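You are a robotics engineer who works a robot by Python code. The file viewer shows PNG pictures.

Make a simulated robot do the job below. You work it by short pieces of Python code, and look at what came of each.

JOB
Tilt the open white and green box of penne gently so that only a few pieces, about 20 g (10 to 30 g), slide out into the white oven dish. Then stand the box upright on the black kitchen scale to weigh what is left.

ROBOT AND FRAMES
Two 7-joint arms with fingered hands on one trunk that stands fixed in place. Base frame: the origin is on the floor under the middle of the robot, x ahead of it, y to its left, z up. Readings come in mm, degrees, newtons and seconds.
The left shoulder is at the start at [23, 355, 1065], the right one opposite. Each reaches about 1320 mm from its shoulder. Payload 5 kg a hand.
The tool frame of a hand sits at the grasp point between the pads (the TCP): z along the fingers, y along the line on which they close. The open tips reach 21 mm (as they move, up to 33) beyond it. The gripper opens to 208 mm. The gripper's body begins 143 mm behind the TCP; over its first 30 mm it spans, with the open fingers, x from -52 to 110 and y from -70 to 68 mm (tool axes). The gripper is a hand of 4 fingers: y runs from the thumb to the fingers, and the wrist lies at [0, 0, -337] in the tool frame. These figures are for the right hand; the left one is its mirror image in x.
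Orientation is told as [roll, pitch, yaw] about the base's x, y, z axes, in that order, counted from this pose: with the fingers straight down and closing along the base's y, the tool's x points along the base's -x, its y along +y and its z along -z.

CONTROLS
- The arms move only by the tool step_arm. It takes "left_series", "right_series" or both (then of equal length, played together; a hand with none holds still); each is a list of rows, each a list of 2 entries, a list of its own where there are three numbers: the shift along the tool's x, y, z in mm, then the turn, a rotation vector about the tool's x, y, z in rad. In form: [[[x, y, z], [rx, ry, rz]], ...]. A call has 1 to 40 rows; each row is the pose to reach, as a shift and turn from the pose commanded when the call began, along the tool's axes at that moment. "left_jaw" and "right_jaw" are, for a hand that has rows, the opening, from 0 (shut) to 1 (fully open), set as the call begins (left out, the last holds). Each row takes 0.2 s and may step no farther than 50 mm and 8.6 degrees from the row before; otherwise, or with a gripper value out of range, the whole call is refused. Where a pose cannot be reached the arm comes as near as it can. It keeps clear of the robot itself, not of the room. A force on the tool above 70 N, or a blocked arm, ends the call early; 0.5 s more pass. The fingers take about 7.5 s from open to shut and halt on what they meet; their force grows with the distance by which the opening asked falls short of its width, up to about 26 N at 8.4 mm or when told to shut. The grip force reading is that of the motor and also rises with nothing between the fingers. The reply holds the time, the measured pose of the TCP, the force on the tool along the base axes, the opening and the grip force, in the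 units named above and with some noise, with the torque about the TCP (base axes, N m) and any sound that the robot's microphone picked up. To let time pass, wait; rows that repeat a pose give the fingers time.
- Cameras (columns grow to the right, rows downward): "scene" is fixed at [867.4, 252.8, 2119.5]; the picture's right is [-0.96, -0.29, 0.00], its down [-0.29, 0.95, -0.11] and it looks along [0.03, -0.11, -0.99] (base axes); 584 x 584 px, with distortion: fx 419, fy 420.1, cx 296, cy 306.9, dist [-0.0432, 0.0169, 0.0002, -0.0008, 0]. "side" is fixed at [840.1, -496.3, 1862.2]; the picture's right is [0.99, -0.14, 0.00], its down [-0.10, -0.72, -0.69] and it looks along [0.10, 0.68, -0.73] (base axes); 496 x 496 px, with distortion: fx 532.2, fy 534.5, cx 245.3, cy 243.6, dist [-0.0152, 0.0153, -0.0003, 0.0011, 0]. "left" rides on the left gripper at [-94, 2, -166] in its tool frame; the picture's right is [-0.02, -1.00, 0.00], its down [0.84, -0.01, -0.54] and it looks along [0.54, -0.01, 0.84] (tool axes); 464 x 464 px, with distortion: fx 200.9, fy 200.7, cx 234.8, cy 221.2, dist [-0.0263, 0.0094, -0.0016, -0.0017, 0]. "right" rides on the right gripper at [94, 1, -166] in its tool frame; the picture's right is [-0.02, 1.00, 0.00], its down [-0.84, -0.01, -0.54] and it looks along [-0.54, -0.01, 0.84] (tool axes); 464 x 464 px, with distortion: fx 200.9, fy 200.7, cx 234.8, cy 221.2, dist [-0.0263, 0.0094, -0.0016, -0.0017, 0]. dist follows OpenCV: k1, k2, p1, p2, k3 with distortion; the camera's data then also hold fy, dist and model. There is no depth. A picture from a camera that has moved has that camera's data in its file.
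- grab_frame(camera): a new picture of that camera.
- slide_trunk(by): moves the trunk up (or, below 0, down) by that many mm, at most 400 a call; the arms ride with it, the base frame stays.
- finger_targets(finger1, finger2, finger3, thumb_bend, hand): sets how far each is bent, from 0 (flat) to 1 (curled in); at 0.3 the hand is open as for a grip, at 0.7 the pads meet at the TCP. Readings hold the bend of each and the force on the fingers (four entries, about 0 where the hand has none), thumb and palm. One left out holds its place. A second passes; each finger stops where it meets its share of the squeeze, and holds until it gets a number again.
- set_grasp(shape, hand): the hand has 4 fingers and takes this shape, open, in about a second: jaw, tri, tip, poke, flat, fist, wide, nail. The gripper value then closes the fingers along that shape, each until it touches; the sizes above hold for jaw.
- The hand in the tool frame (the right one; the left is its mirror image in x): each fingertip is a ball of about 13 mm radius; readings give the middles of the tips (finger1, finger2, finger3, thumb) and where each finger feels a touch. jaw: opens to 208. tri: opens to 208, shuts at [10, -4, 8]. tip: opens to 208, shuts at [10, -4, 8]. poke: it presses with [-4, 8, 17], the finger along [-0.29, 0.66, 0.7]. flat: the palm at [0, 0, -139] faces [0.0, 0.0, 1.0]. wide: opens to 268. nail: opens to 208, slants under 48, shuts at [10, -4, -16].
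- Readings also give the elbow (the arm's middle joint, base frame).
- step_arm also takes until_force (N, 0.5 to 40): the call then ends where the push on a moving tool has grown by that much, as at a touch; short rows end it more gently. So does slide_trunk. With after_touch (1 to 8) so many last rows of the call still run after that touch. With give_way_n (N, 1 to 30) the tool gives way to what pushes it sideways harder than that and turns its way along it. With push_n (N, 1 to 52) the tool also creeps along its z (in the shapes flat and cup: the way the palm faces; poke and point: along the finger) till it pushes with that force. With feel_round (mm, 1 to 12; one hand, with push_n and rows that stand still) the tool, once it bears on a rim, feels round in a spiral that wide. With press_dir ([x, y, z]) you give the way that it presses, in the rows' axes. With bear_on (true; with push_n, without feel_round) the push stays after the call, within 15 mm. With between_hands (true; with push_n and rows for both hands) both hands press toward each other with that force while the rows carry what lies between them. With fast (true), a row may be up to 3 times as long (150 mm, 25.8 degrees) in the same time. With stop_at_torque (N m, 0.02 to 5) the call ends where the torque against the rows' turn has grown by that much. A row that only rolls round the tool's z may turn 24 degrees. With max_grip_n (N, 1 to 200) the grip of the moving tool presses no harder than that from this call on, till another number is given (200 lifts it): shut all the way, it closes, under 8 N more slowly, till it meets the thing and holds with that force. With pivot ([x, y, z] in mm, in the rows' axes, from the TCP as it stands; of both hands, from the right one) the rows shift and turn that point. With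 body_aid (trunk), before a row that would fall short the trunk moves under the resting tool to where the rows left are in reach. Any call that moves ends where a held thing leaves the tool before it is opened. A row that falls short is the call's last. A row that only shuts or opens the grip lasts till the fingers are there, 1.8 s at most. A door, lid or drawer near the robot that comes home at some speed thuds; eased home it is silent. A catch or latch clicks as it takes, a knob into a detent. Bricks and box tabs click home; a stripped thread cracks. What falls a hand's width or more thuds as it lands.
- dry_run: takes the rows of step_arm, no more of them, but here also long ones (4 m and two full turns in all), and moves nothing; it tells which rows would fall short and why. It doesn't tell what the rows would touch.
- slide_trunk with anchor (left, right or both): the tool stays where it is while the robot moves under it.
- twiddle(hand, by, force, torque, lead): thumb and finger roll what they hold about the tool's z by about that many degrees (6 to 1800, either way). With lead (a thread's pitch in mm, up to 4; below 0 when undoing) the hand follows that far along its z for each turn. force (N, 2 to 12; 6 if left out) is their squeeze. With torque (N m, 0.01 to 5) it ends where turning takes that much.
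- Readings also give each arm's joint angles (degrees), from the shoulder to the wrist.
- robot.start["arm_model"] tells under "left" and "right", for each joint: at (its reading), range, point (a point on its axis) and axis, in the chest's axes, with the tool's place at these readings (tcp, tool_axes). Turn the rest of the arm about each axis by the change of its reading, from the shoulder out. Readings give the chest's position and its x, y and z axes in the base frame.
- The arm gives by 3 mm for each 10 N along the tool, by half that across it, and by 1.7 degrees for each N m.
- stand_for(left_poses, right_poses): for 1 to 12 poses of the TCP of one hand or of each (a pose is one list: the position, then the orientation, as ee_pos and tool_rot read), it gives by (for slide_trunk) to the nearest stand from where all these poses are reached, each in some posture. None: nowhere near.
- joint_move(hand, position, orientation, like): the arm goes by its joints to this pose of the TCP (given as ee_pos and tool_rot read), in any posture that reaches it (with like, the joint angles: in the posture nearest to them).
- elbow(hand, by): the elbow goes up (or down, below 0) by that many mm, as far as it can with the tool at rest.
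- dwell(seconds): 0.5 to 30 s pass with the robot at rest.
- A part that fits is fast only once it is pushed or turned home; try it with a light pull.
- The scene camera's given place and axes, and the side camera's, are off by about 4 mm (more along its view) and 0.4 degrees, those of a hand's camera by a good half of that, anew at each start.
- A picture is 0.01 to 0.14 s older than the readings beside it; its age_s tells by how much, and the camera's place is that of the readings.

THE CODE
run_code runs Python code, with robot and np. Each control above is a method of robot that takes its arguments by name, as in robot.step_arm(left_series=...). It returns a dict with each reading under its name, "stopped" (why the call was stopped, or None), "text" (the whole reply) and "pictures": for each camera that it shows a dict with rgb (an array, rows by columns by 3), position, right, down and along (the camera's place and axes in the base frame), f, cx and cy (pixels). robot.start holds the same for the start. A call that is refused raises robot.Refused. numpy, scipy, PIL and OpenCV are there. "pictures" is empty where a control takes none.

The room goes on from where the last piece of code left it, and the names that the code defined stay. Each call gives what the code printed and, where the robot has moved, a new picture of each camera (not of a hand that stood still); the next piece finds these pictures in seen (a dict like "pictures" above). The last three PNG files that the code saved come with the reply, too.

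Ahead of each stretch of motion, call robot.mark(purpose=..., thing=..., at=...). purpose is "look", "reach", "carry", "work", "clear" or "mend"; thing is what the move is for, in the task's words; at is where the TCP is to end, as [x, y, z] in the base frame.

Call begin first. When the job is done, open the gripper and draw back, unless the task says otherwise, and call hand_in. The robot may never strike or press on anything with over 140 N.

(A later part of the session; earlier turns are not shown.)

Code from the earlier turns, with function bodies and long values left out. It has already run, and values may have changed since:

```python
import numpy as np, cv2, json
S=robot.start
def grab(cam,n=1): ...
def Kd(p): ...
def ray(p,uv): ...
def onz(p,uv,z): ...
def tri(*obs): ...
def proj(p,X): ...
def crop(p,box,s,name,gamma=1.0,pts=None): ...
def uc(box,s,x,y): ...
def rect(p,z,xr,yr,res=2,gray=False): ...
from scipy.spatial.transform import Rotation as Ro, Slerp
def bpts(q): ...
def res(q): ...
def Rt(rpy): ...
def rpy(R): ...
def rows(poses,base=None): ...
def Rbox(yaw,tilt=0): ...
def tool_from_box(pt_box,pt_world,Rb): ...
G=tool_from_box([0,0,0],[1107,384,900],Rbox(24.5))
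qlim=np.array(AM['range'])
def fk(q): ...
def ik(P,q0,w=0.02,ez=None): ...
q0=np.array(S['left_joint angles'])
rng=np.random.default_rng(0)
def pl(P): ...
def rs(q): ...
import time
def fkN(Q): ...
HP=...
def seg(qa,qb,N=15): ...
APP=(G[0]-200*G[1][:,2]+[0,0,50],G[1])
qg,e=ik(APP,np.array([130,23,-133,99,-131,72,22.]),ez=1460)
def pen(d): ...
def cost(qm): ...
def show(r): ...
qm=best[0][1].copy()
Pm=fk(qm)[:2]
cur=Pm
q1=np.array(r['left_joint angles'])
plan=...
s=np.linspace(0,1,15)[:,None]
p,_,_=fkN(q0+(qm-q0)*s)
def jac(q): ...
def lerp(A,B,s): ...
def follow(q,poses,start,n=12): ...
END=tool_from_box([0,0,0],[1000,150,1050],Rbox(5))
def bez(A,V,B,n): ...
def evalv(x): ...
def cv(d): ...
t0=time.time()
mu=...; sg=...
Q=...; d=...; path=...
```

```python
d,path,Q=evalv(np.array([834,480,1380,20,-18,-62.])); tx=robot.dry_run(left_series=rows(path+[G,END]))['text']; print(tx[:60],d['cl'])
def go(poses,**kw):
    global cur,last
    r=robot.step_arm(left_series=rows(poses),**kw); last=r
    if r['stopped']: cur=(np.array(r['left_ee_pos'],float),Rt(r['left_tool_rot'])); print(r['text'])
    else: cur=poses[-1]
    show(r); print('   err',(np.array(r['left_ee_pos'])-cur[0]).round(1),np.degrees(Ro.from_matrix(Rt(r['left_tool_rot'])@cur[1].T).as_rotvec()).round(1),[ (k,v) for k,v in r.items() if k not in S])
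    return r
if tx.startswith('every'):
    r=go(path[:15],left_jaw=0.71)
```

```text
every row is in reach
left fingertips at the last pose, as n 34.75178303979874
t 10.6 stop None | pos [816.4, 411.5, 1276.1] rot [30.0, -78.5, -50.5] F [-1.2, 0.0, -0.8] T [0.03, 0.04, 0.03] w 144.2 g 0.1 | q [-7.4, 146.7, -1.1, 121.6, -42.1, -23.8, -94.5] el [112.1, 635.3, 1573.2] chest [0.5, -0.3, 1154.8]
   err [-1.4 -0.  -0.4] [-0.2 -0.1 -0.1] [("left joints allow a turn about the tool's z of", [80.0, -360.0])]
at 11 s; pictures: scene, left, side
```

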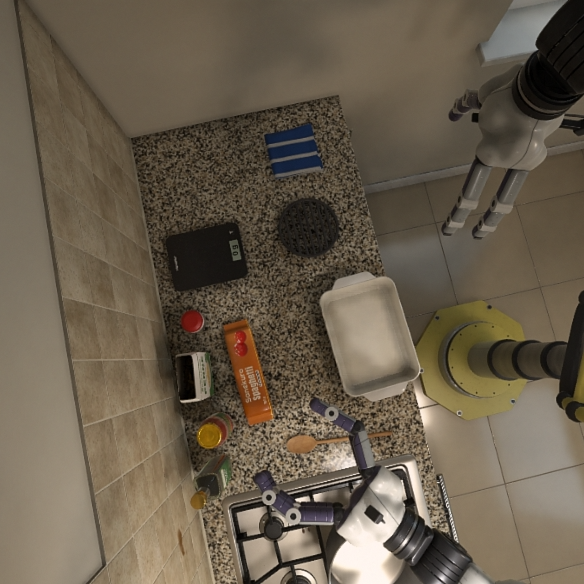

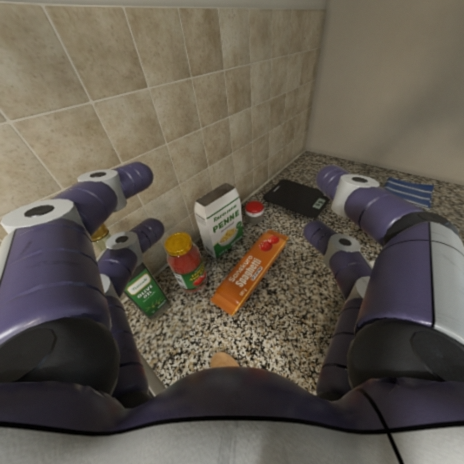

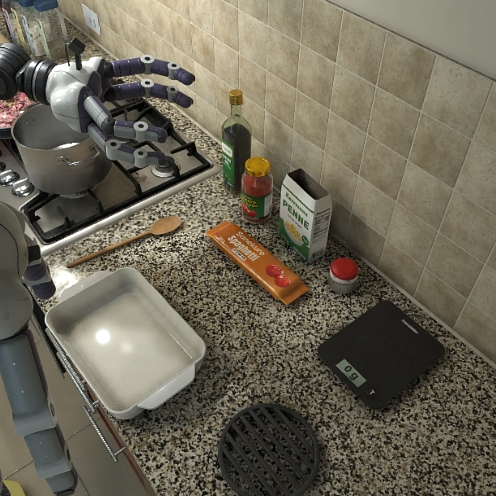

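```python
q2=np.array(last['left_joint angles']); print(last['text'])
print(robot.dry_run(left_series=rows(path[15:]))['text'])
print(robot.dry_run(left_series=rows(path[15:]+plan[1:]))['text'])
l2=grab('left',6); sc2=grab('scene',6); sd2=grab('side',6)
crop(l2,(0,140,464,330),3,'a.png',0.8); crop(sc2,(170,340,430,584),5,'b.png',0.8); crop(sd2,(225,145,295,235),10,'c.png',0.8)
```

```text
t: 10.6
left_ee_pos: [816.4, 411.5, 1276.1]
left_tool_rot: [30.0, -78.5, -50.5]
left_wrist_force: [-1.2, 0.0, -0.8]
left_torque: [0.03, 0.04, 0.03]
left_width: 144.2
left_grasp_force: 0.1
left_shape: jaw
left_bend: [0.42, 0.42, 0.42, 0.42]
left_finger forces: [0.0, 0.0, 0.0, 0.0, 0.0, 0.0]
left_fingertips: [[-29.1, 86.7, 7.7], [28.8, 86.7, 7.5], [28.1, -86.2, 8.0], [-29.2, -87.1, 7.8]]
left_joint angles: [-7.4, 146.7, -1.1, 121.6, -42.1, -23.8, -94.5]
left_elbow: [112.1, 635.3, 1573.2]
right_ee_pos: [649.1, -186.2, 1369.1]
right_tool_rot: [0.0, 0.0, 10.6]
right_wrist_force: [0.4, -0.4, 0.6]
right_torque: [-0.08, -0.08, -0.01]
right_width: 208.1
right_grasp_force: 0.0
right_shape: jaw
right_bend: [0.3, 0.3, 0.3, 0.3]
right_finger forces: [0.1, 0.0, 0.0, 0.0, 0.0, 0.0]
right_fingertips: [[29.7, 116.6, 8.3], [-29.5, 115.9, 9.0], [-29.0, -116.2, 8.9], [29.4, -117.4, 8.5]]
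right_joint angles: [133.1, 21.2, -93.1, 68.3, 124.7, -115.3, -46.6]
right_elbow: [380.2, -504.0, 1485.8]
left joints allow a turn about the tool's z of: [80.0, -360.0]
trunk travel left (down, up): [-533.0, 88.0]
chest position: [0.5, -0.3, 1154.8]
chest axes: [[1.0, 0.0002, -0.0023], [-0.0002, 1.0, -0.0001], [0.0023, 0.0001, 1.0]]
left hand would fall short: row 9 (row 9: joint 1, 2 at its end (1 is at the shoulder); short by 8.0 mm and 2.0 degrees; another posture of the arm reaches the last pose; with body_aid the robot looks for a place from which the rows are in reach)
left fingertips at the last pose, as now bent (base frame): [[900.0, 384.0, 1144.0], [882.0, 376.0, 1090.0], [953.0, 219.0, 1090.0], [971.0, 228.0, 1144.0]]
left hand would fall short: row 9, 10, 11, 12, 13, 14, 15, 16, 17, 18, 19, 20, 21 (row 9: joint 1, 2 at its end (1 is at the shoulder); short by 8.0 mm and 2.0 degrees; another posture of the arm reaches the last pose; with body_aid the robot looks for a place from which the rows are in reach)
left fingertips at the last pose, as now bent (base frame): [[1206.0, 148.0, 1040.0], [1186.0, 146.0, 985.0], [1198.0, -25.0, 985.0], [1217.0, -24.0, 1040.0]]
at 11 s; pictures: scene, side, a.png, b.png, c.png
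```

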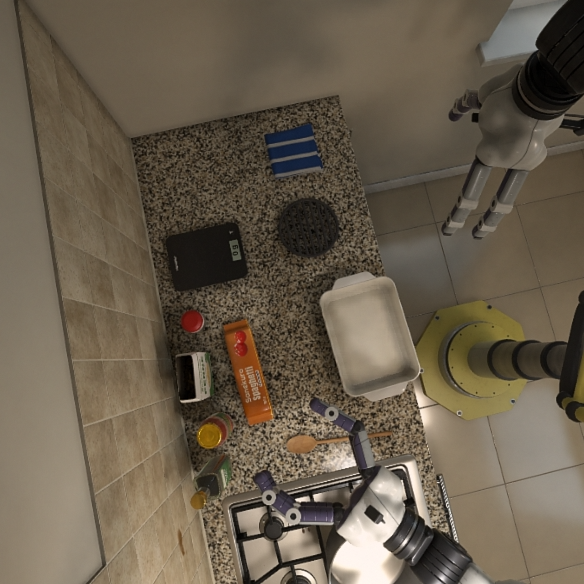

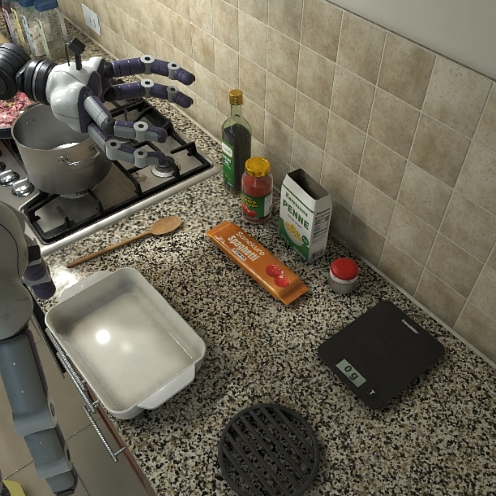

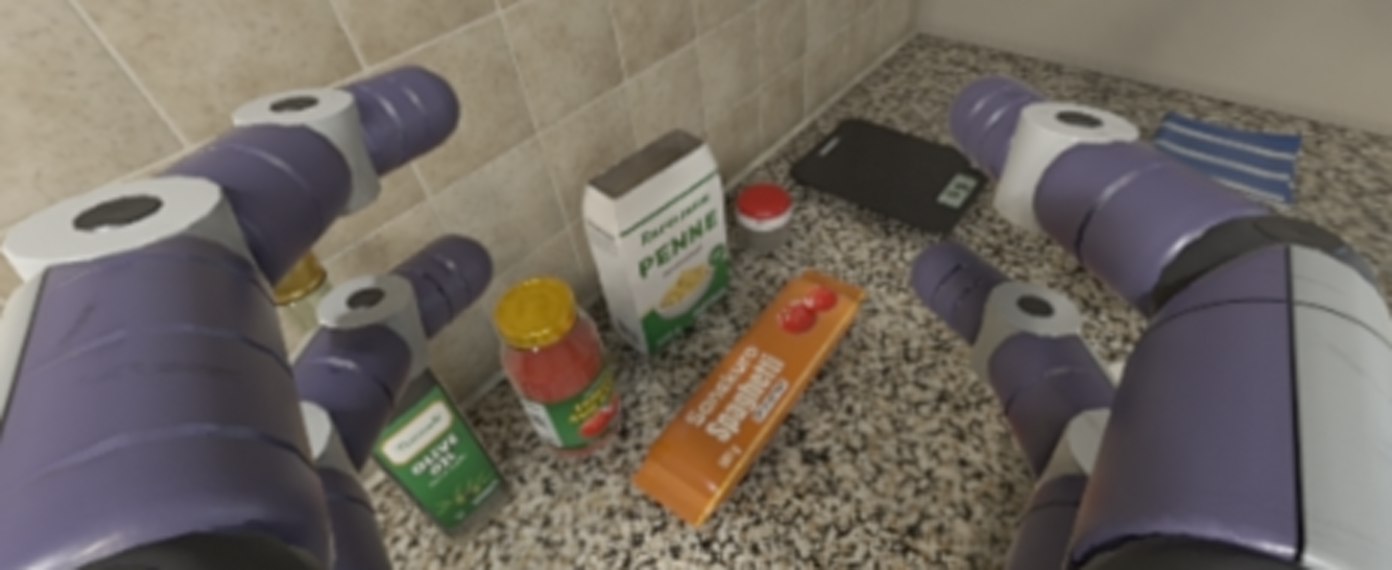

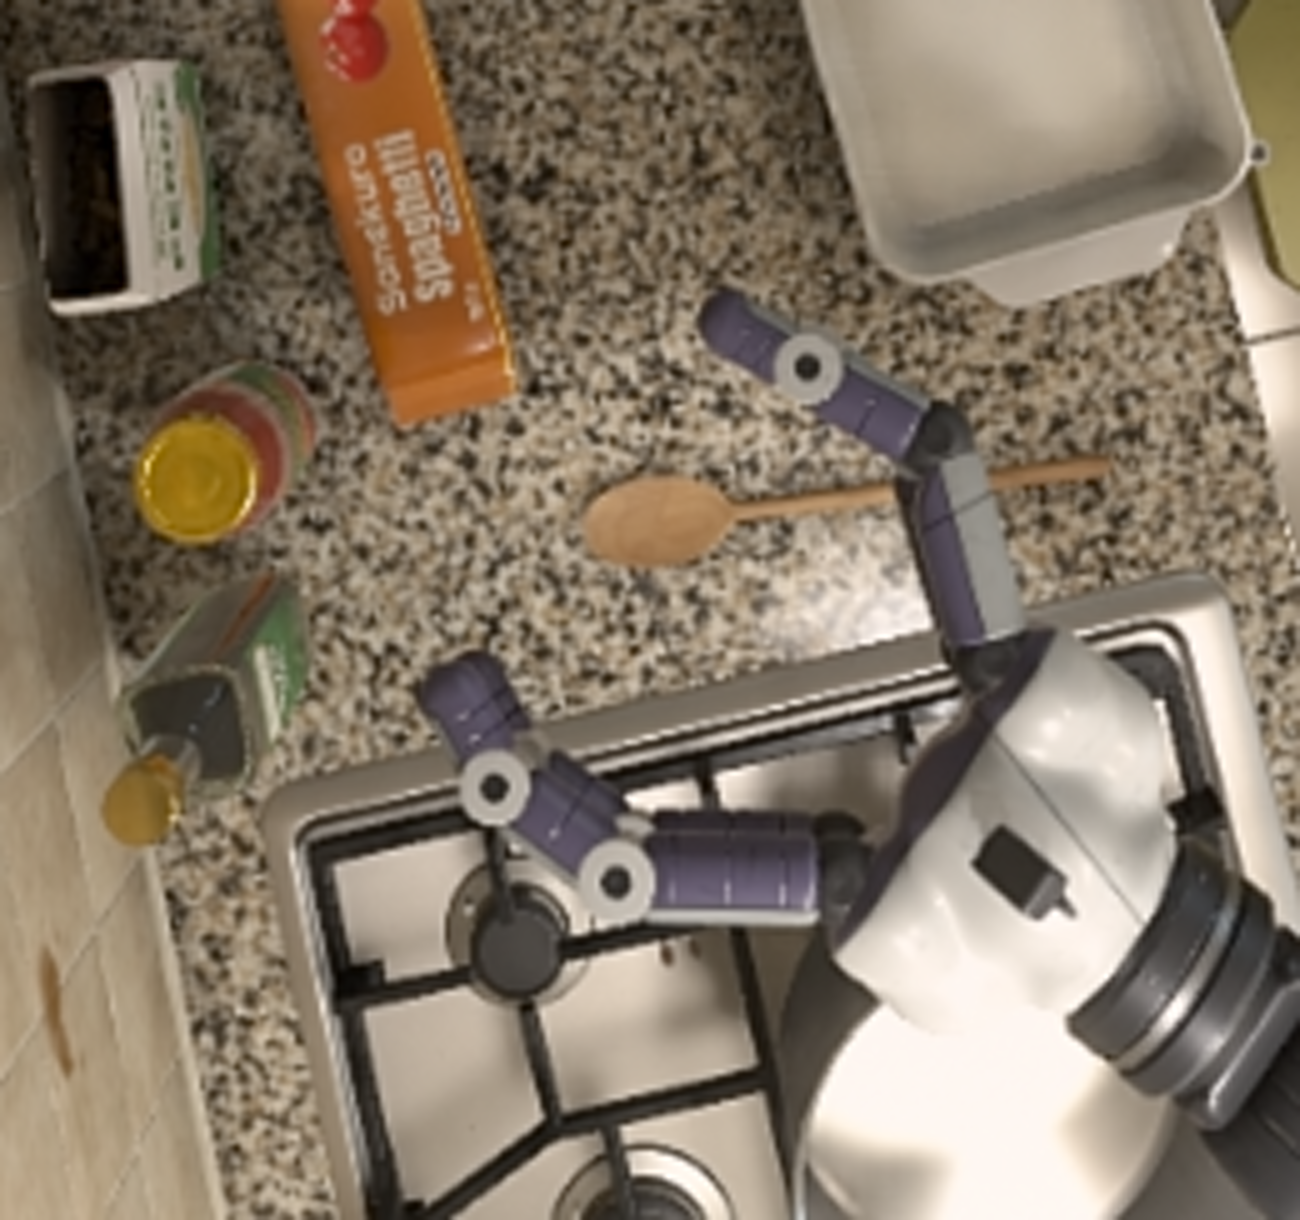

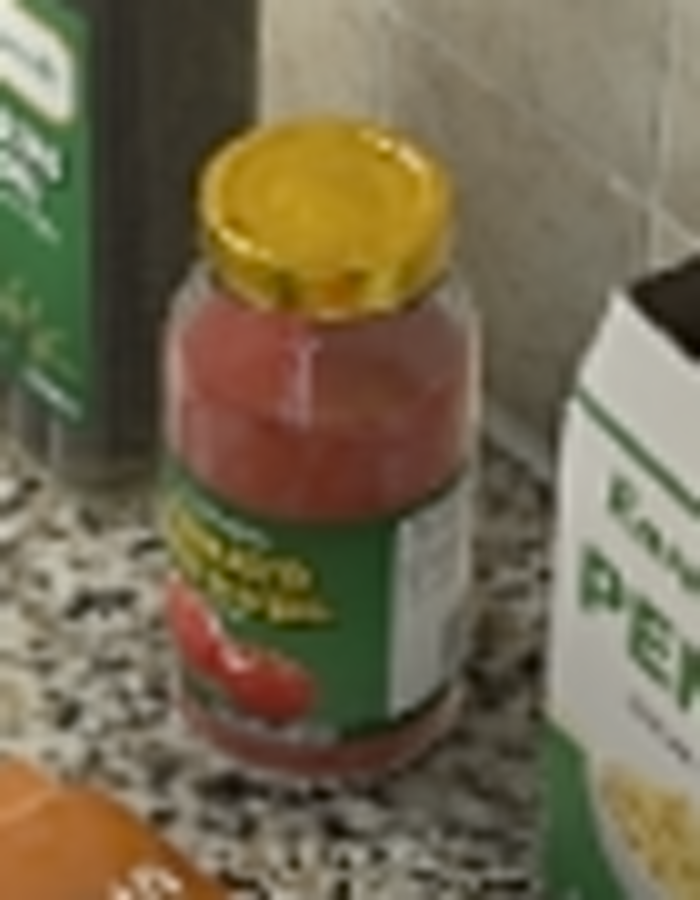

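```python
ch_p=np.array(last['chest position']); ch_R=np.array(last['chest axes']).T
def stepq(q,P,its=2):
    for it in range(its):
        p,R,pts,J=jac(q); e=np.r_[P[0]-p,300*Ro.from_matrix(P[1]@R.T).as_rotvec()]; J=J.copy()
        for k in range(2):
            dq=J.T@np.linalg.solve(J@J.T+0.01*np.eye(6),e); bad=((q>=qlim[:,1]-1e-6)&(dq>0))|((q<=qlim[:,0]+1e-6)&(dq<0))
            if not bad.any(): break
            J[:,bad]=0
        q=np.clip(q+dq,qlim[:,0],qlim[:,1])
    return q
def follow(q,poses,start,n=3):
    Q=[];A=start
    for B in poses:
        for s in np.linspace(0,1,n+1)[1:]: q=stepq(q,lerp(A,B,s))
        Q.append(q);A=B
    return np.array(Q)
print('model',follow(q1,path[:15],Pm)[-1].round(),'real',q2)
def swing(q,P,z):
    out=[q];sgn=np.sign(z-fk(q)[2][3][2])
    for i in range(400):
        p,R,pts,J=jac(q)
        if (z-pts[3,2])*sgn<=0: break
        nv=np.linalg.svd(J)[2][-1]
        if (fkN((q+.1*nv)[None])[2][0,3,2]-pts[3,2])*sgn<0: nv=-nv
        qn=q+2*nv
        if (qn>qlim[:,1]+.5).any() or (qn<qlim[:,0]-.5).any(): break
        q=stepq(qn,P); out.append(q)
    return np.array(out)
def line(A,B,n): return [lerp(A,B,s) for s in np.linspace(0,1,n+1)[1:]]
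def clear(Q):
    p,R,pts=fkN(Q); H=(p[:,None,:]+np.einsum('nij,kj->nki',R,HP)).reshape(-1,3)
    fa=np.concatenate([pts[:,3]*(1-u)+pts[:,5]*u for u in (0,.25,.5,.75,1)]+[pts[:,5]*.7+p*.3]); D=lambda a:np.hypot(np.maximum(np.linalg.norm(a[:,:2]-[538,675],axis=1)-150,0),np.maximum(a[:,2]-1120,0)).min()
    return dict(arm=round(D(fa)),hand=round(D(H)),ez=round(pts[:,3,2].min()),lim=round(min((Q-qlim[:,0]).min(),(qlim[:,1]-Q).min())))
for W,o in [([290,625,1330],[0,-78,-25]),([300,680,1340],[0,-78,-30]),([250,660,1340],[0,-78,-30]),([250,640,1350],[0,-75,-10]),([300,740,1350],[0,-78,-35]),([250,700,1350],[0,-78,-25]),([200,620,1380],[0,-75,-10])]:
    R=Rt(o);B=(np.array(W)+337*R[:,2],R); Qa=follow(q2,line(cur,B,10),cur)
    print(W,o,B[0].round(),Qa[-1].round(),fk(Qa[-1])[2][3].round(),clear(Qa))
    for z in (1160,1110):
        Qs=swing(Qa[-1],B,z); Qb=follow(Qs[-1],bez(B,(np.array([850,330,1330.]),Rt([0,-72,5])),APP,20),B)
        print('     ',z,Qs[-1].round(),fk(Qs[-1])[2][3].round(),'->',Qb[-1].round(),fk(Qb[-1])[2][3].round(),clear(Qb))
```

```text
model [ -7. 147.  -1. 122. -42. -24. -94.] real [ -7.4 146.7  -1.1 121.6 -42.1 -23.8 -94.5]
[290, 625, 1330] [0, -78, -25] [ 589.  486. 1260.] [ 46. 124. -34. 138. -57.   6. -95.] [-151.  790. 1361.] {'arm': 191, 'hand': 92, 'ez': 1361, 'lim': 2}
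      1160 [ 97. 106. -68. 138. -89.  34. -71.] [ -84.  855. 1157.] -> [  91.   33.  -82.  107. -158.  101.   -5.] [ 466.  604. 1168.] {'arm': 48, 'hand': 98, 'ez': 1164, 'lim': 5}
      1110 [122. 104. -89. 138. -91.  41. -71.] [ -56.  858. 1109.] -> [ 106.   33. -101.  107. -147.   94.    7.] [ 452.  602. 1272.] {'arm': 147, 'hand': 98, 'ez': 1133, 'lim': 5}
[300, 680, 1340] [0, -78, -30] [ 585.  515. 1270.] [  64.  115.  -45.  132.  -48.   21. -110.] [-141.  828. 1261.] {'arm': 199, 'hand': 102, 'ez': 1261, 'lim': 4}
      1160 [ 95. 108. -67. 132. -68.  33. -94.] [-101.  851. 1160.] -> [  88.   33.  -78.  107. -160.  102.   -8.] [ 468.  600. 1143.] {'arm': 23, 'hand': 107, 'ez': 1143, 'lim': 4}
      1110 [118. 106. -86. 132. -74.  40. -90.] [ -72.  855. 1108.] -> [ 103.   33.  -96.  107. -149.   96.    5.] [ 456.  605. 1248.] {'arm': 128, 'hand': 107, 'ez': 1129, 'lim': 9}
[250, 660, 1340] [0, -78, -30] [ 535.  495. 1270.] [  71.  120.  -49.  138.  -47.   22. -108.] [-188.  811. 1252.] {'arm': 199, 'hand': 102, 'ez': 1252, 'lim': 3}
      1160 [ 95. 113. -64. 138. -66.  33. -92.] [-147.  838. 1157.] -> [  85.   32.  -74.  107. -163.  102.  -10.] [ 470.  597. 1125.] {'arm': 5, 'hand': 106, 'ez': 1125, 'lim': 1}
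      1110 [112. 111. -77. 138. -71.  40. -88.] [-117.  845. 1108.] -> [  97.   34.  -89.  107. -153.   98.    0.] [ 462.  607. 1210.] {'arm': 90, 'hand': 106, 'ez': 1131, 'lim': 5}
[250, 640, 1350] [0, -75, -10] [ 571.  583. 1263.] [ 40. 141. -36. 139. -50.  -2. -93.] [-204.  691. 1467.] {'arm': 199, 'hand': 94, 'ez': 1467, 'lim': 1}
      1160 [  42.  140.  -36.  139.   27.   -2. -172.] [-206.  703. 1453.] -> [ -66.  147.   70.  108.   38.  -89. -167.] [ 434.  603. 1324.] {'arm': 186, 'hand': 100, 'ez': 1324, 'lim': 0}
      1110 [  42.  140.  -36.  139.   27.   -2. -172.] [-206.  703. 1453.] -> [ -66.  147.   70.  108.   38.  -89. -167.] [ 434.  603. 1324.] {'arm': 186, 'hand': 100, 'ez': 1324, 'lim': 0}
[300, 740, 1350] [0, -78, -35] [ 570.  551. 1280.] [  74.  114.  -53.  126.  -35.   32. -126.] [-146.  833. 1226.] {'arm': 200, 'hand': 112, 'ez': 1226, 'lim': 5}
      1160 [  94.  109.  -67.  126.  -49.   38. -114.] [-118.  847. 1159.] -> [  83.   32.  -72.  107. -164.  103.  -12.] [ 470.  593. 1112.] {'arm': 0, 'hand': 115, 'ez': 1112, 'lim': 0}
      1110 [ 115.  108.  -82.  126.  -57.   44. -108.] [ -91.  852. 1110.] -> [  98.   34.  -90.  107. -153.   98.    1.] [ 461.  607. 1215.] {'arm': 95, 'hand': 115, 'ez': 1129, 'lim': 11}
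[250, 700, 1350] [0, -78, -25] [ 549.  561. 1280.] [  72.  121.  -50.  133.  -47.   23. -109.] [-200.  805. 1254.] {'arm': 200, 'hand': 112, 'ez': 1254, 'lim': 3}
      1160 [ 94. 114. -64. 133. -65.  34. -94.] [-161.  833. 1159.] -> [  84.   32.  -72.  107. -164.  103.  -12.] [ 470.  594. 1114.] {'arm': 0, 'hand': 115, 'ez': 1114, 'lim': 0}
      1110 [111. 112. -76. 133. -72.  42. -89.] [-129.  841. 1107.] -> [  96.   34.  -88.  107. -154.   99.   -1.] [ 463.  607. 1201.] {'arm': 81, 'hand': 115, 'ez': 1129, 'lim': 8}
[200, 620, 1380] [0, -75, -10] [ 521.  563. 1293.] [ 50. 144. -36. 142. -47.   5. -93.] [-266.  671. 1436.] {'arm': 203, 'hand': 123, 'ez': 1436, 'lim': 1}
      1160 [ 96. 114. -55. 142. -91.  48. -59.] [-156.  834. 1157.] -> [  86.   32.  -75.  107. -162.  102.   -9.] [ 469.  598. 1130.] {'arm': 10, 'hand': 127, 'ez': 1130, 'lim': 2}
      1110 [114. 110. -68. 142. -93.  56. -59.] [-114.  846. 1110.] -> [  96.   34.  -88.  107. -154.   99.   -0.] [ 462.  607. 1204.] {'arm': 84, 'hand': 127, 'ez': 1135, 'lim': 2}
at 11 s; pictures: none, as the robot has not moved
```

```python
for ez in (1300,1380,1460,1520):
    q,e=ik(APP,qg,w=0.002,ez=ez); Q=follow(q,plan[1:],APP,n=10); print(ez,clear(Q))
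    for i in (1,4,6,7,11): print('    ',i,Q[i].round(),fk(Q[i])[2][3].round())
def bez3(A,V,W,B,n):
    o=[]
    for s in np.linspace(0,1,n+1)[1:]:
        a,b,c=lerp(A,V,s),lerp(V,W,s),lerp(W,B,s); o.append(lerp(lerp(a,b,s),lerp(b,c,s),s))
    return o
def mk(x): return (np.array(x[:3]),Ro.from_rotvec(np.radians(x[3:])).as_matrix()@Rt([0,-78,0]))
def ev3(x):
    path=bez3(cur,mk(x[:6]),mk(x[6:]),APP,30); Q=np.vstack([q2,follow(q2,path,cur,1)]); p,R,pts=fkN(Q); d=clear(Q)
    d.update(L=np.linalg.norm(np.diff(p,axis=0),axis=1).sum(),A=np.degrees(np.arccos(np.clip((np.einsum('nij,nij->n',R[1:],R[:-1])-1)/2,-1,1))).sum(),eend=pts[-1,3,2],dq=np.abs(np.diff(Q,axis=0)).max(),q2=Q[-1,1],q2min=Q[:,1].min(),lim=clear(Q[4:])['lim'],wall=(1234-p[:,0]*.866-p[:,1]*.5).min())
    c=d['L']+3*d['A']+8*(max(90-d['hand'],0)+max(150-d['arm'],0)+max(1100-d['ez'],0)+max(1340-d['eend'],0)+max(250-d['wall'],0))+50*max(3-d['lim'],0)+20*max(d['dq']-15,0)+(3000+20*(d['q2min']-90) if d['q2']>90 else 0)
    return c,d,path,Q
t0=time.time();mu=np.array([400,560,1400,0,-5,-40.,650,450,1300,0,-5,-40]);sg=np.array([120,100,120,50,30,30.]*2);bst=(1e9,)
while time.time()-t0<70:
    X=mu+sg*rng.normal(size=(70,12)); Rr=[ev3(x) for x in X]; C=np.array([a[0] for a in Rr]); E=X[np.argsort(C)[:10]]; sg=0.65*sg+0.35*np.sqrt(((E-mu)**2).mean(0)); mu=E.mean(0)
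    if C.min()<bst[0]: bst=Rr[C.argmin()]; xb=X[C.argmin()]
print(xb.round(),sg.round(),bst[0],{k:round(v) for k,v in bst[1].items()})
for P,q in zip(bst[2][1::2],bst[3][2::2]): print(P[0].round(),P[1][:,2].round(2),q.round(),fk(q)[2][3].round())
```

```text
1300 {'arm': 84, 'hand': 149, 'ez': 1220, 'lim': 0}
     1 [ 100.   29. -110.   82. -152.   71.    8.] [ 478.  572. 1222.]
     4 [ 121.   30. -115.  142. -139.  112.   -5.] [ 424.  577. 1375.]
     6 [ 131.   -3. -139.  135. -128.  115.  -28.] [ 423.  307. 1466.]
     7 [ 136.  -12. -143.  133. -126.  114.  -47.] [ 388.  227. 1486.]
     11 [  99.    2. -114.   52. -142.   47.   -1.] [ 527.  341. 1220.]
1380 {'arm': 135, 'hand': 149, 'ez': 1229, 'lim': 2}
     1 [ 108.   25. -125.   82. -145.   66.   17.] [ 477.  543. 1284.]
     4 [ 134.   23. -127.  142. -132.  102.    5.] [ 385.  524. 1470.]
     6 [ 133.   -5. -141.  135. -126.  112.  -26.] [ 410.  287. 1478.]
     7 [ 137.  -14. -144.  133. -124.  112.  -45.] [ 374.  208. 1493.]
     11 [ 100.    2. -117.   52. -140.   47.    0.] [ 526.  337. 1229.]
1460 {'arm': 191, 'hand': 149, 'ez': 1253, 'lim': 0}
     1 [ 116.   19. -139.   82. -138.   60.   26.] [ 474.  496. 1344.]
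     4 [ 146.   12. -138.  142. -127.   89.   16.] [ 325.  434. 1557.]
     6 [ 142.  -17. -147.  135. -118.   98.  -17.] [ 339.  183. 1515.]
     7 [ 142.  -21. -147.  133. -120.  104.  -40.] [ 331.  151. 1505.]
     11 [ 104.   -0. -126.   52. -135.   44.    5.] [ 521.  322. 1253.]
1520 {'arm': 222, 'hand': 149, 'ez': 1253, 'lim': 0}
     1 [ 120.   14. -147.   82. -135.   56.   31.] [ 470.  462. 1372.]
     4 [ 152.    4. -143.  142. -125.   81.   22.] [ 285.  373. 1591.]
     6 [ 142.  -18. -147.  135. -118.   98.  -17.] [ 338.  181. 1515.]
     7 [ 142.  -21. -147.  133. -120.  104.  -40.] [ 331.  151. 1505.]
     11 [ 104.   -0. -126.   52. -135.   44.    5.] [ 521.  322. 1253.]
[ 425.  583. 1451.  -36.  -10.  -61.  740.  286. 1427.  -11.  -59.  -32.] [33. 22. 41. 14.  5.  4. 40. 59. 41. 17.  5.  5.] 1285.3594630898633 {'arm': 136, 'hand': 135, 'ez': 1134, 'lim': 4, 'L': 680, 'A': 118, 'eend': 1450, 'dq': 22, 'q2': 22, 'q2min': 22, 'wall': 288}
[ 748.  440. 1309.] [ 0.87 -0.47 -0.12] [  6. 121.  -0. 123. -60.  -4. -89.] [  29.  792. 1420.]
[ 696.  457. 1335.] [ 0.82 -0.57 -0.04] [ 33.  99. -13. 123. -63.  15. -94.] [  12.  860. 1234.]
[ 660.  465. 1357.] [ 0.78 -0.62  0.04] [  61.   99.  -39.  124.  -38.   16. -116.] [ -14.  862. 1207.]
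[ 638.  464. 1372.] [ 0.75 -0.65  0.12] [  75.  100.  -53.  125.  -22.   15. -132.] [ -28.  862. 1191.]
[ 630.  456. 1382.] [ 0.74 -0.64  0.19] [  85.   99.  -63.  127.  -11.   12. -143.] [ -28.  863. 1176.]
[ 632.  442. 1385.] [ 0.74 -0.62  0.25] [  95.   98.  -74.  129.   -3.    7. -154.] [ -16.  865. 1162.]
[ 644.  425. 1382.] [ 0.76 -0.58  0.29] [ 119.   96.  -99.  132.    5.   -0. -165.] [  11.  866. 1143.]
[ 665.  404. 1373.] [ 0.79 -0.52  0.31] [ 153.   93. -135.  134.  -11.  -10. -152.] [  43.  865. 1142.]
[ 693.  382. 1358.] [ 0.84 -0.45  0.32] [ 154.   85. -142.  136.  -23.  -24. -141.] [  75.  861. 1200.]
[ 726.  360. 1336.] [ 0.89 -0.35  0.29] [ 150.   75. -143.  137.  -22.  -40. -140.] [ 125.  841. 1274.]
[ 763.  340. 1307.] [ 0.94 -0.24  0.24] [ 145.   63. -142.  136.  -15.  -54. -140.] [ 189.  798. 1346.]
[ 802.  322. 1271.] [ 0.98 -0.1   0.15] [ 141.   51. -140.  134.   -4.  -66. -141.] [ 256.  735. 1402.]
[ 843.  308. 1228.] [1.   0.05 0.02] [ 138.   40. -138.  128.   12.  -74. -142.] [ 314.  662. 1439.]
[ 882.  300. 1178.] [ 0.96  0.22 -0.14] [ 135.   30. -135.  120.   30.  -77. -145.] [ 362.  588. 1455.]
[ 920.  299. 1120.] [ 0.86  0.39 -0.34] [ 131.   22. -132.  107.   49.  -77. -153.] [ 403.  520. 1450.]
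at 11 s; pictures: none, as the robot has not moved
```

```python
def followB(q,Ps,Rs):   # batch: q (B,7), Ps (T,B,3), Rs (T,B,3,3)
    out=[q];B=len(q)
    for P,Rg in zip(Ps,Rs):
        for it in range(2):
            p,R,_=fkN((q[:,None,:]+np.vstack([np.zeros(7),0.01*np.eye(7)])).reshape(-1,7)); p=p.reshape(B,8,3);R=R.reshape(B,8,3,3)
            vee=lambda M:0.5*np.stack([M[...,2,1]-M[...,1,2],M[...,0,2]-M[...,2,0],M[...,1,0]-M[...,0,1]],-1)
            RT=R[:,0].transpose(0,2,1)
            J=np.concatenate([p[:,1:]-p[:,:1],300*vee(R[:,1:]@RT[:,None])],2).transpose(0,2,1)/0.01
            e=np.concatenate([P-p[:,0],300*vee(Rg@RT)],1)[...,None]
            for k in range(2):
                dq=(J.transpose(0,2,1)@np.linalg.solve(J@J.transpose(0,2,1)+0.01*np.eye(6),e))[...,0]
                bad=((q>=qlim[:,1]-1e-6)&(dq>0))|((q<=qlim[:,0]+1e-6)&(dq<0)); J=J*(~bad)[:,None,:]
            q=np.clip(q+dq,qlim[:,0],qlim[:,1])
        out.append(q)
    return np.array(out)
def lB(A,B,s): return (A[0]+(B[0]-A[0])*s, A[1]*Ro.from_rotvec(s*(A[1].inv()*B[1]).as_rotvec()))
def evB(X,qs,T=40):
    n=len(X); rep=lambda P:(np.tile(P[0],(n,1)),Ro.from_matrix(np.tile(P[1],(n,1,1)))); m=lambda x:(x[:,:3],Ro.from_rotvec(np.radians(x[:,3:]))*Ro.from_matrix(Rt([0,-78,0])))
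    A,V,W,Bb=rep(cur),m(X[:,:6]),m(X[:,6:]),rep(APP);Ps=[];Rs=[]
    for s in np.linspace(0,1,T+1)[1:]:
        a,b,c=lB(A,V,s),lB(V,W,s),lB(W,Bb,s); o=lB(lB(a,b,s),lB(b,c,s),s); Ps.append(o[0]);Rs.append(o[1].as_matrix())
    Ps=np.array(Ps);Rs=np.array(Rs);k=len(qs)
    Q=followB(np.repeat(np.array(qs),n,0),np.tile(Ps,(1,k,1)),np.tile(Rs,(1,k,1,1))); N=n*k
    p,R,pts=fkN(Q.reshape(-1,7));p=p.reshape(T+1,N,3);R=R.reshape(T+1,N,3,3);pts=pts.reshape(T+1,N,7,3)
    D=lambda a:np.hypot(np.maximum(np.linalg.norm(a[...,:2]-[538,675],axis=-1)-150,0),np.maximum(a[...,2]-1120,0)).min((0,2))
    hand=D(p[:,:,None]+np.einsum('tnij,kj->tnki',R,HP)); arm=D(np.stack([pts[:,:,3]*(1-u)+pts[:,:,5]*u for u in (0,.25,.5,.75,1)],2))
    L=np.linalg.norm(np.diff(p,axis=0),axis=2).sum(0);An=np.degrees(np.arccos(np.clip((np.einsum('tnij,tnij->tn',R[1:],R[:-1])-1)/2,-1,1))).sum(0)
    lim=np.minimum(Q[5:]-qlim[:,0],qlim[:,1]-Q[5:]).min((0,2));dq=np.abs(np.diff(Q,axis=0)).max((0,2));h=lambda v:np.maximum(v,0)
    c=L+3*An+8*(h(90-hand)+h(140-arm)+h(1100-pts[:,:,3,2].min(0))+h(1370-pts[-1,:,3,2])+h(250-(1234-p[...,0]*.866-p[...,1]*.5).min(0)))+50*h(3-lim)+30*h(dq-12)+(Q[-1,:,1]>90)*(3000+20*(Q[:,:,1].min(0)-90))+(Q[-1,:,5]<0)*2000
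    return c.reshape(k,n),Q,Ps,Rs
nv=np.linalg.svd(jac(q2)[3])[2][-1]; nv*=-np.sign(nv[1]); qs=[q2,stepq(q2+4*nv,cur)]
t0=time.time();mu=np.array([400,600,1450,0,-5,-55.,700,350,1400,0,-30,-32]);Cv=np.diag(np.array([80,80,80,40,25,25.]*2)**2);cb=1e9;it=0
while time.time()-t0<60:
    X=rng.multivariate_normal(mu,Cv,200); C=evB(X,qs)[0].max(0); E=X[np.argsort(C)[:25]]; Cv=0.65*Cv+0.35*(E-mu).T@(E-mu)/25+0.35*np.diag(np.array([8,8,8,3,3,3.]*2)**2); mu=E.mean(0); it+=1
c,Q,Ps,Rs=evB(mu[None],qs); print(it,mu.round(),c.round())
for i in range(1,40,2): print(Ps[i,0].round(),Rs[i,0][:,2].round(2),Rs[i,0][2,1].round(2),Q[i+1,0].round(),fk(Q[i+1,0])[2][3].round())
c2,Q2,_,_=evB(mu+rng.normal(size=(40,12))*np.array([6,6,6,2,2,2.]*2),qs); print(np.sort(c2.max(0)).round())
```

```text
104 [ 361.  522. 1394.  -85.  -25.  -18.  890.  373. 1359.  -78.   39.  -79.] [[1120.]
 [1121.]]
[ 757.  426. 1293.] [ 0.92 -0.38 -0.09] -0.11 [  2. 136.  -5. 128. -44. -23. -91.] [  47.  713. 1518.]
[ 709.  437. 1307.] [ 0.91 -0.42 -0.01] -0.29 [ 12. 126. -10. 132. -46. -19. -86.] [  -5.  773. 1448.]
[ 674.  445. 1319.] [ 0.89 -0.46  0.05] -0.45 [ 25. 117. -18. 134. -48. -14. -81.] [ -40.  813. 1373.]
[ 650.  449. 1328.] [ 0.87 -0.49  0.1 ] -0.57 [ 39. 111. -28. 135. -50.  -8. -75.] [ -57.  838. 1303.]
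[ 637.  451. 1335.] [ 0.84 -0.52  0.13] -0.66 [ 56. 106. -42. 134. -52.  -3. -69.] [ -58.  852. 1241.]
[ 633.  450. 1339.] [ 0.82 -0.56  0.16] -0.73 [ 78. 102. -61. 133. -52.   2. -66.] [ -46.  861. 1187.]
[ 637.  446. 1341.] [ 0.79 -0.59  0.17] -0.78 [ 97.  99. -78. 131. -43.   6. -72.] [ -27.  864. 1157.]
[ 648.  441. 1341.] [ 0.76 -0.63  0.17] -0.81 [106.  97. -87. 129. -33.   9. -79.] [  -7.  865. 1149.]
[ 665.  433. 1338.] [ 0.74 -0.66  0.15] -0.84 [110.  95. -91. 126. -27.  11. -83.] [  16.  866. 1152.]
[ 687.  424. 1332.] [ 0.72 -0.68  0.13] -0.86 [110.  92. -92. 123. -25.  13. -84.] [  42.  865. 1161.]
[ 712.  414. 1323.] [ 0.71 -0.7   0.09] -0.86 [110.  88. -92. 120. -28.  16. -81.] [  71.  863. 1171.]
[ 740.  402. 1312.] [ 0.7  -0.71  0.03] -0.86 [111.  85. -94. 116. -35.  17. -74.] [ 101.  859. 1182.]
[ 769.  390. 1298.] [ 0.71 -0.7  -0.04] -0.85 [114.  81. -97. 114. -45.  19. -65.] [ 131.  852. 1198.]
[ 799.  376. 1281.] [ 0.73 -0.67 -0.13] -0.82 [ 119.   77. -102.  112.  -58.   20.  -54.] [ 159.  842. 1221.]
[ 827.  363. 1262.] [ 0.76 -0.61 -0.22] -0.77 [ 125.   72. -109.  111.  -75.   22.  -39.] [ 185.  829. 1253.]
[ 854.  349. 1239.] [ 0.8  -0.51 -0.31] -0.68 [ 129.   66. -115.  111.  -95.   25.  -20.] [ 213.  808. 1291.]
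[ 878.  336. 1214.] [ 0.85 -0.36 -0.39] -0.56 [ 130.   60. -117.  112. -113.   34.   -4.] [ 248.  779. 1325.]
[ 897.  323. 1185.] [ 0.89 -0.15 -0.44] -0.4 [ 129.   52. -118.  113. -126.   48.    8.] [ 296.  735. 1358.]
[ 912.  310. 1154.] [ 0.9   0.1  -0.43] -0.21 [ 128.   40. -121.  112. -133.   64.   16.] [ 354.  661. 1391.]
[ 920.  299. 1120.] [ 0.86  0.39 -0.34] -0.0 [ 125.   26. -124.  107. -135.   82.   22.] [ 419.  553. 1406.]
[1120. 1121. 1125. 1125. 1126. 1129. 1129. 1134. 1135. 1136. 1136. 1142.
 1145. 1147. 1156. 1167. 1181. 1195. 1238. 1294. 1374. 1457. 1467. 1527.
 1546. 1658. 1686. 1688. 1800. 1857. 1879. 1899. 1957. 1962. 1977. 2034.
 2164. 2168. 2203. 2320.]
at 11 s; pictures: none, as the robot has not moved
```

```python
path=[(Ps[i,0],Rs[i,0]) for i in range(40)]
print(robot.dry_run(left_series=rows(path[:30]))['text'][:40])
robot.mark(purpose='reach',thing='box of penne',at=[float(v) for v in APP[0]])
r=go(path[:30]); qn=np.array(r['left_joint angles'])
Q=follow(qn,path[30:],cur); d=clear(Q); print(Q[-1].round(),d)
if Q[-1,1]<90 and Q[-1,5]>0 and d['arm']>140 and not r['stopped']:
    r=go(path[30:])
```

```text
every row is in reach
left fingertips at
t 17.4 stop None | pos [827.6, 363.9, 1263.1] rot [-74.2, -37.3, 41.7] F [0.4, -0.6, 0.2] T [-0.01, 0.03, -0.05] w 144.2 g 0.1 | q [120.7, 72.3, -105.0, 111.1, -76.9, 22.4, -37.9] el [191.6, 831.9, 1243.8] chest [0.6, -0.3, 1155.7]
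   err [0.3 0.9 1.5] [-0.  -0.1  0.1] [("left joints allow a turn about the tool's z of", [130.0, -250.0])]
[ 121.   28. -120.  107. -137.   85.   19.] {'arm': 180, 'hand': 151, 'ez': 1259, 'lim': 27}
Traceback (most recent call last):
  File "code22", line 8, in <module>
    r=go(path[30:])
  File "code17", line 5, in go
    r=robot.step_arm(left_series=rows(poses),**kw); last=r
Refused: row 9 steps farther than a row can; nothing moved
at 17 s; pictures: scene, left, side
```

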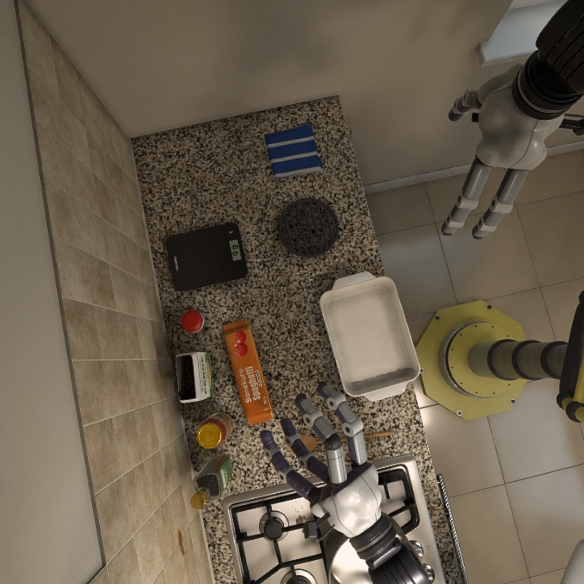

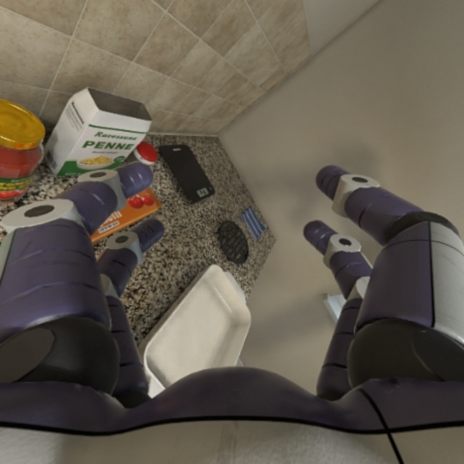

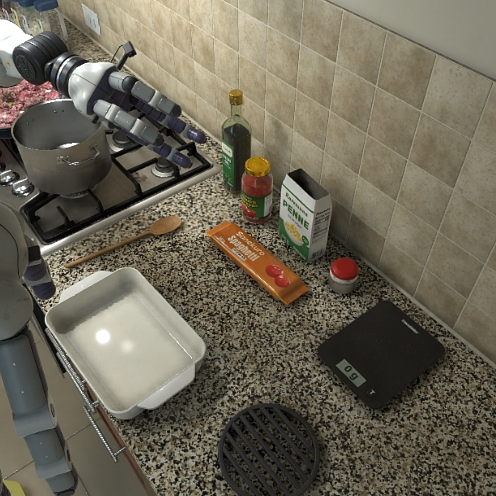

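```python
l3=grab('left',6)
T2=(np.array([817.2,411.5,1276.3]),Rt([30.0,-78.5,-50.5]))
def intool(p,uv,T,x):
    o,v=ray(p,uv); o=T[1].T@(o-T[0]); v=T[1].T@v; return (o+v*(x-o[0])/v[0]).round(1)
for n,a,b in [('f1 mid',(616,879),(117,213)),('f1 dist',(493,788),(295,104)),('th dist',(808,368),(1078,119)),('f1 tip',(447,697),(415,107)),('th tip',(727,322),(994,119))]:
    X,e=tri((sc2,uc((170,340),5,*a)),(l2,uc((0,140),3,*b))); print(n,(T2[1].T@(X-T2[0])).round(1),e,intool(l2,uc((0,140),3,*b),T2,-29 if 'tip' in n else -45),intool(sc2,uc((170,340),5,*a),T2,-29 if 'tip' in n else -45))
print('outer',intool(l2,uc((0,140),3,232,120),T2,-45),intool(l2,uc((0,140),3,3,248),T2,-45),intool(sc2,uc((170,340),5,470,813),T2,-45),intool(sc2,uc((170,340),5,590,909),T2,-45),'base',intool(sc2,uc((170,340),5,845,880),T2,-29))
print('jar',tri((sc2,uc((170,340),5,194,481)),(sd2,uc((225,145),10,327,195)),(l2,uc((0,140),3,533,305))), 'r',(483-165)/10/2*np.linalg.norm(np.array([1014,504,1000])-sd2['position'])/532.2)
crop(l3,(0,70,180,210),6,'a.png',0.8)
```

```text
f1 mid [-40.9 104.9 -75.4] [0.6, 0.6] [-45.   96.3 -82.2] [-45.  104.5 -75.6]
f1 dist [-41.4 107.  -20.7] [2.5, 2.5] [-45.   97.2 -30.2] [-45.  108.4 -22.1]
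th dist [-44.1 -83.9 -26.9] [5.2, 5.2] [-45.  -86.9 -31.8] [-45.  -79.5 -24.1]
f1 tip [-28.8  94.4  13. ] [3.5, 3.5] [-29.   90.4  12.8] [-29.   97.7  11.6]
th tip [-30.7 -80.5   8.6] [6.1, 6.1] [-29.  -88.3  10.5] [-29.  -75.1  11.5]
outer [-45.  105.  -40.9] [-45.  104.  -92.9] [-45.  120.2 -20.8] [-45.  118.  -74.4] base [ -29.    56.3 -141.3]
jar (array([1013.5,  498.9, 1072.8]), [5.2, 1.5, 4.5]) r 39.79488283796447
at 17 s; pictures: a.png
```

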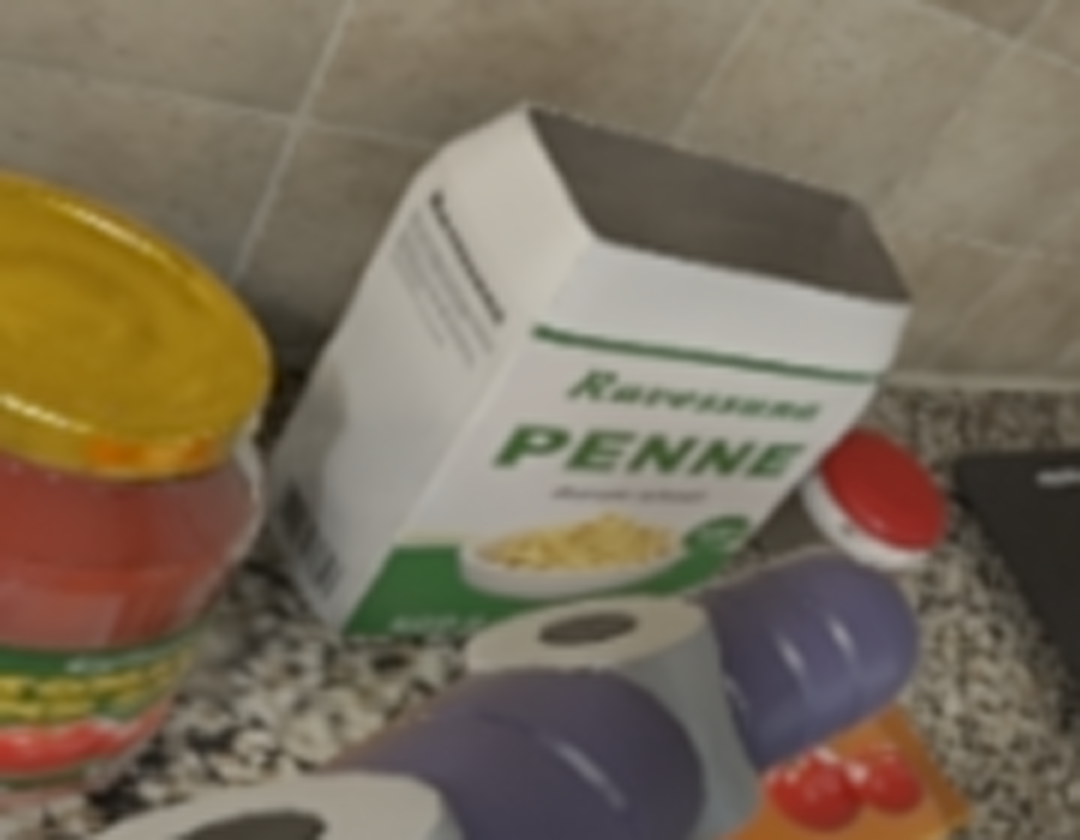

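```python
def resample(poses,start=None,mm=35,deg=6,ease=True):
    A=start or cur; K=[A]+list(poses)
    c=np.r_[0,np.cumsum([max(np.linalg.norm(b[0]-a[0])/mm,np.degrees(Ro.from_matrix(a[1].T@b[1]).magnitude())/deg,1e-6) for a,b in zip(K,K[1:])])]
    n=int(np.ceil(c[-1]))+(2 if ease else 0); v=np.ones(n)
    if ease and n>=4: v[[0,-1]]=1/3; v[[1,-2]]=2/3
    s=np.cumsum(v)/v.sum()*c[-1]; out=[]
    for x in s:
        i=min(np.searchsorted(c,x,side='right')-1,len(K)-2); out.append(lerp(K[i],K[i+1],min((x-c[i])/(c[i+1]-c[i]),1)))
    return out
G=tool_from_box([0,0,0],[1103,373,900],Rbox(24.5)); APP2=(G[0]-160*G[1][:,2]+[0,0,15],G[1])
pp=resample(path[30:]+[APP2],mm=30,deg=6); Q=follow(qn,pp,cur); print(len(pp),Q[-1].round(),clear(Q))
robot.mark(purpose='reach',thing='box of penne',at=[float(v) for v in APP2[0]])
r=go(pp,left_jaw=0.66)
l4=grab('left',8); sc4=grab('scene',6); sd4=grab('side',6); crop(l4,(100,50,330,260),5,'a.png',0.9)
```

```text
16 [ 117.   27. -121.  103. -141.   83.   21.] {'arm': 174, 'hand': 146, 'ez': 1250, 'lim': 23}
t 21.2 stop None | pos [949.6, 304.1, 1071.8] rot [0.0, -70.2, 24.9] F [-0.7, -0.9, -0.3] T [0.02, 0.01, 0.01] w 135.7 g 0.1 | q [118.1, 26.4, -122.9, 103.2, -140.2, 82.1, 21.9] el [445.4, 556.7, 1354.3] chest [0.5, -0.5, 1155.4]
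   err [-0.3  0.9  0.6] [ 0.1 -0.2  0.4] [("left joints allow a turn about the tool's z of", [210.0, -180.0])]
at 21 s; pictures: scene, left, side, a.png
```

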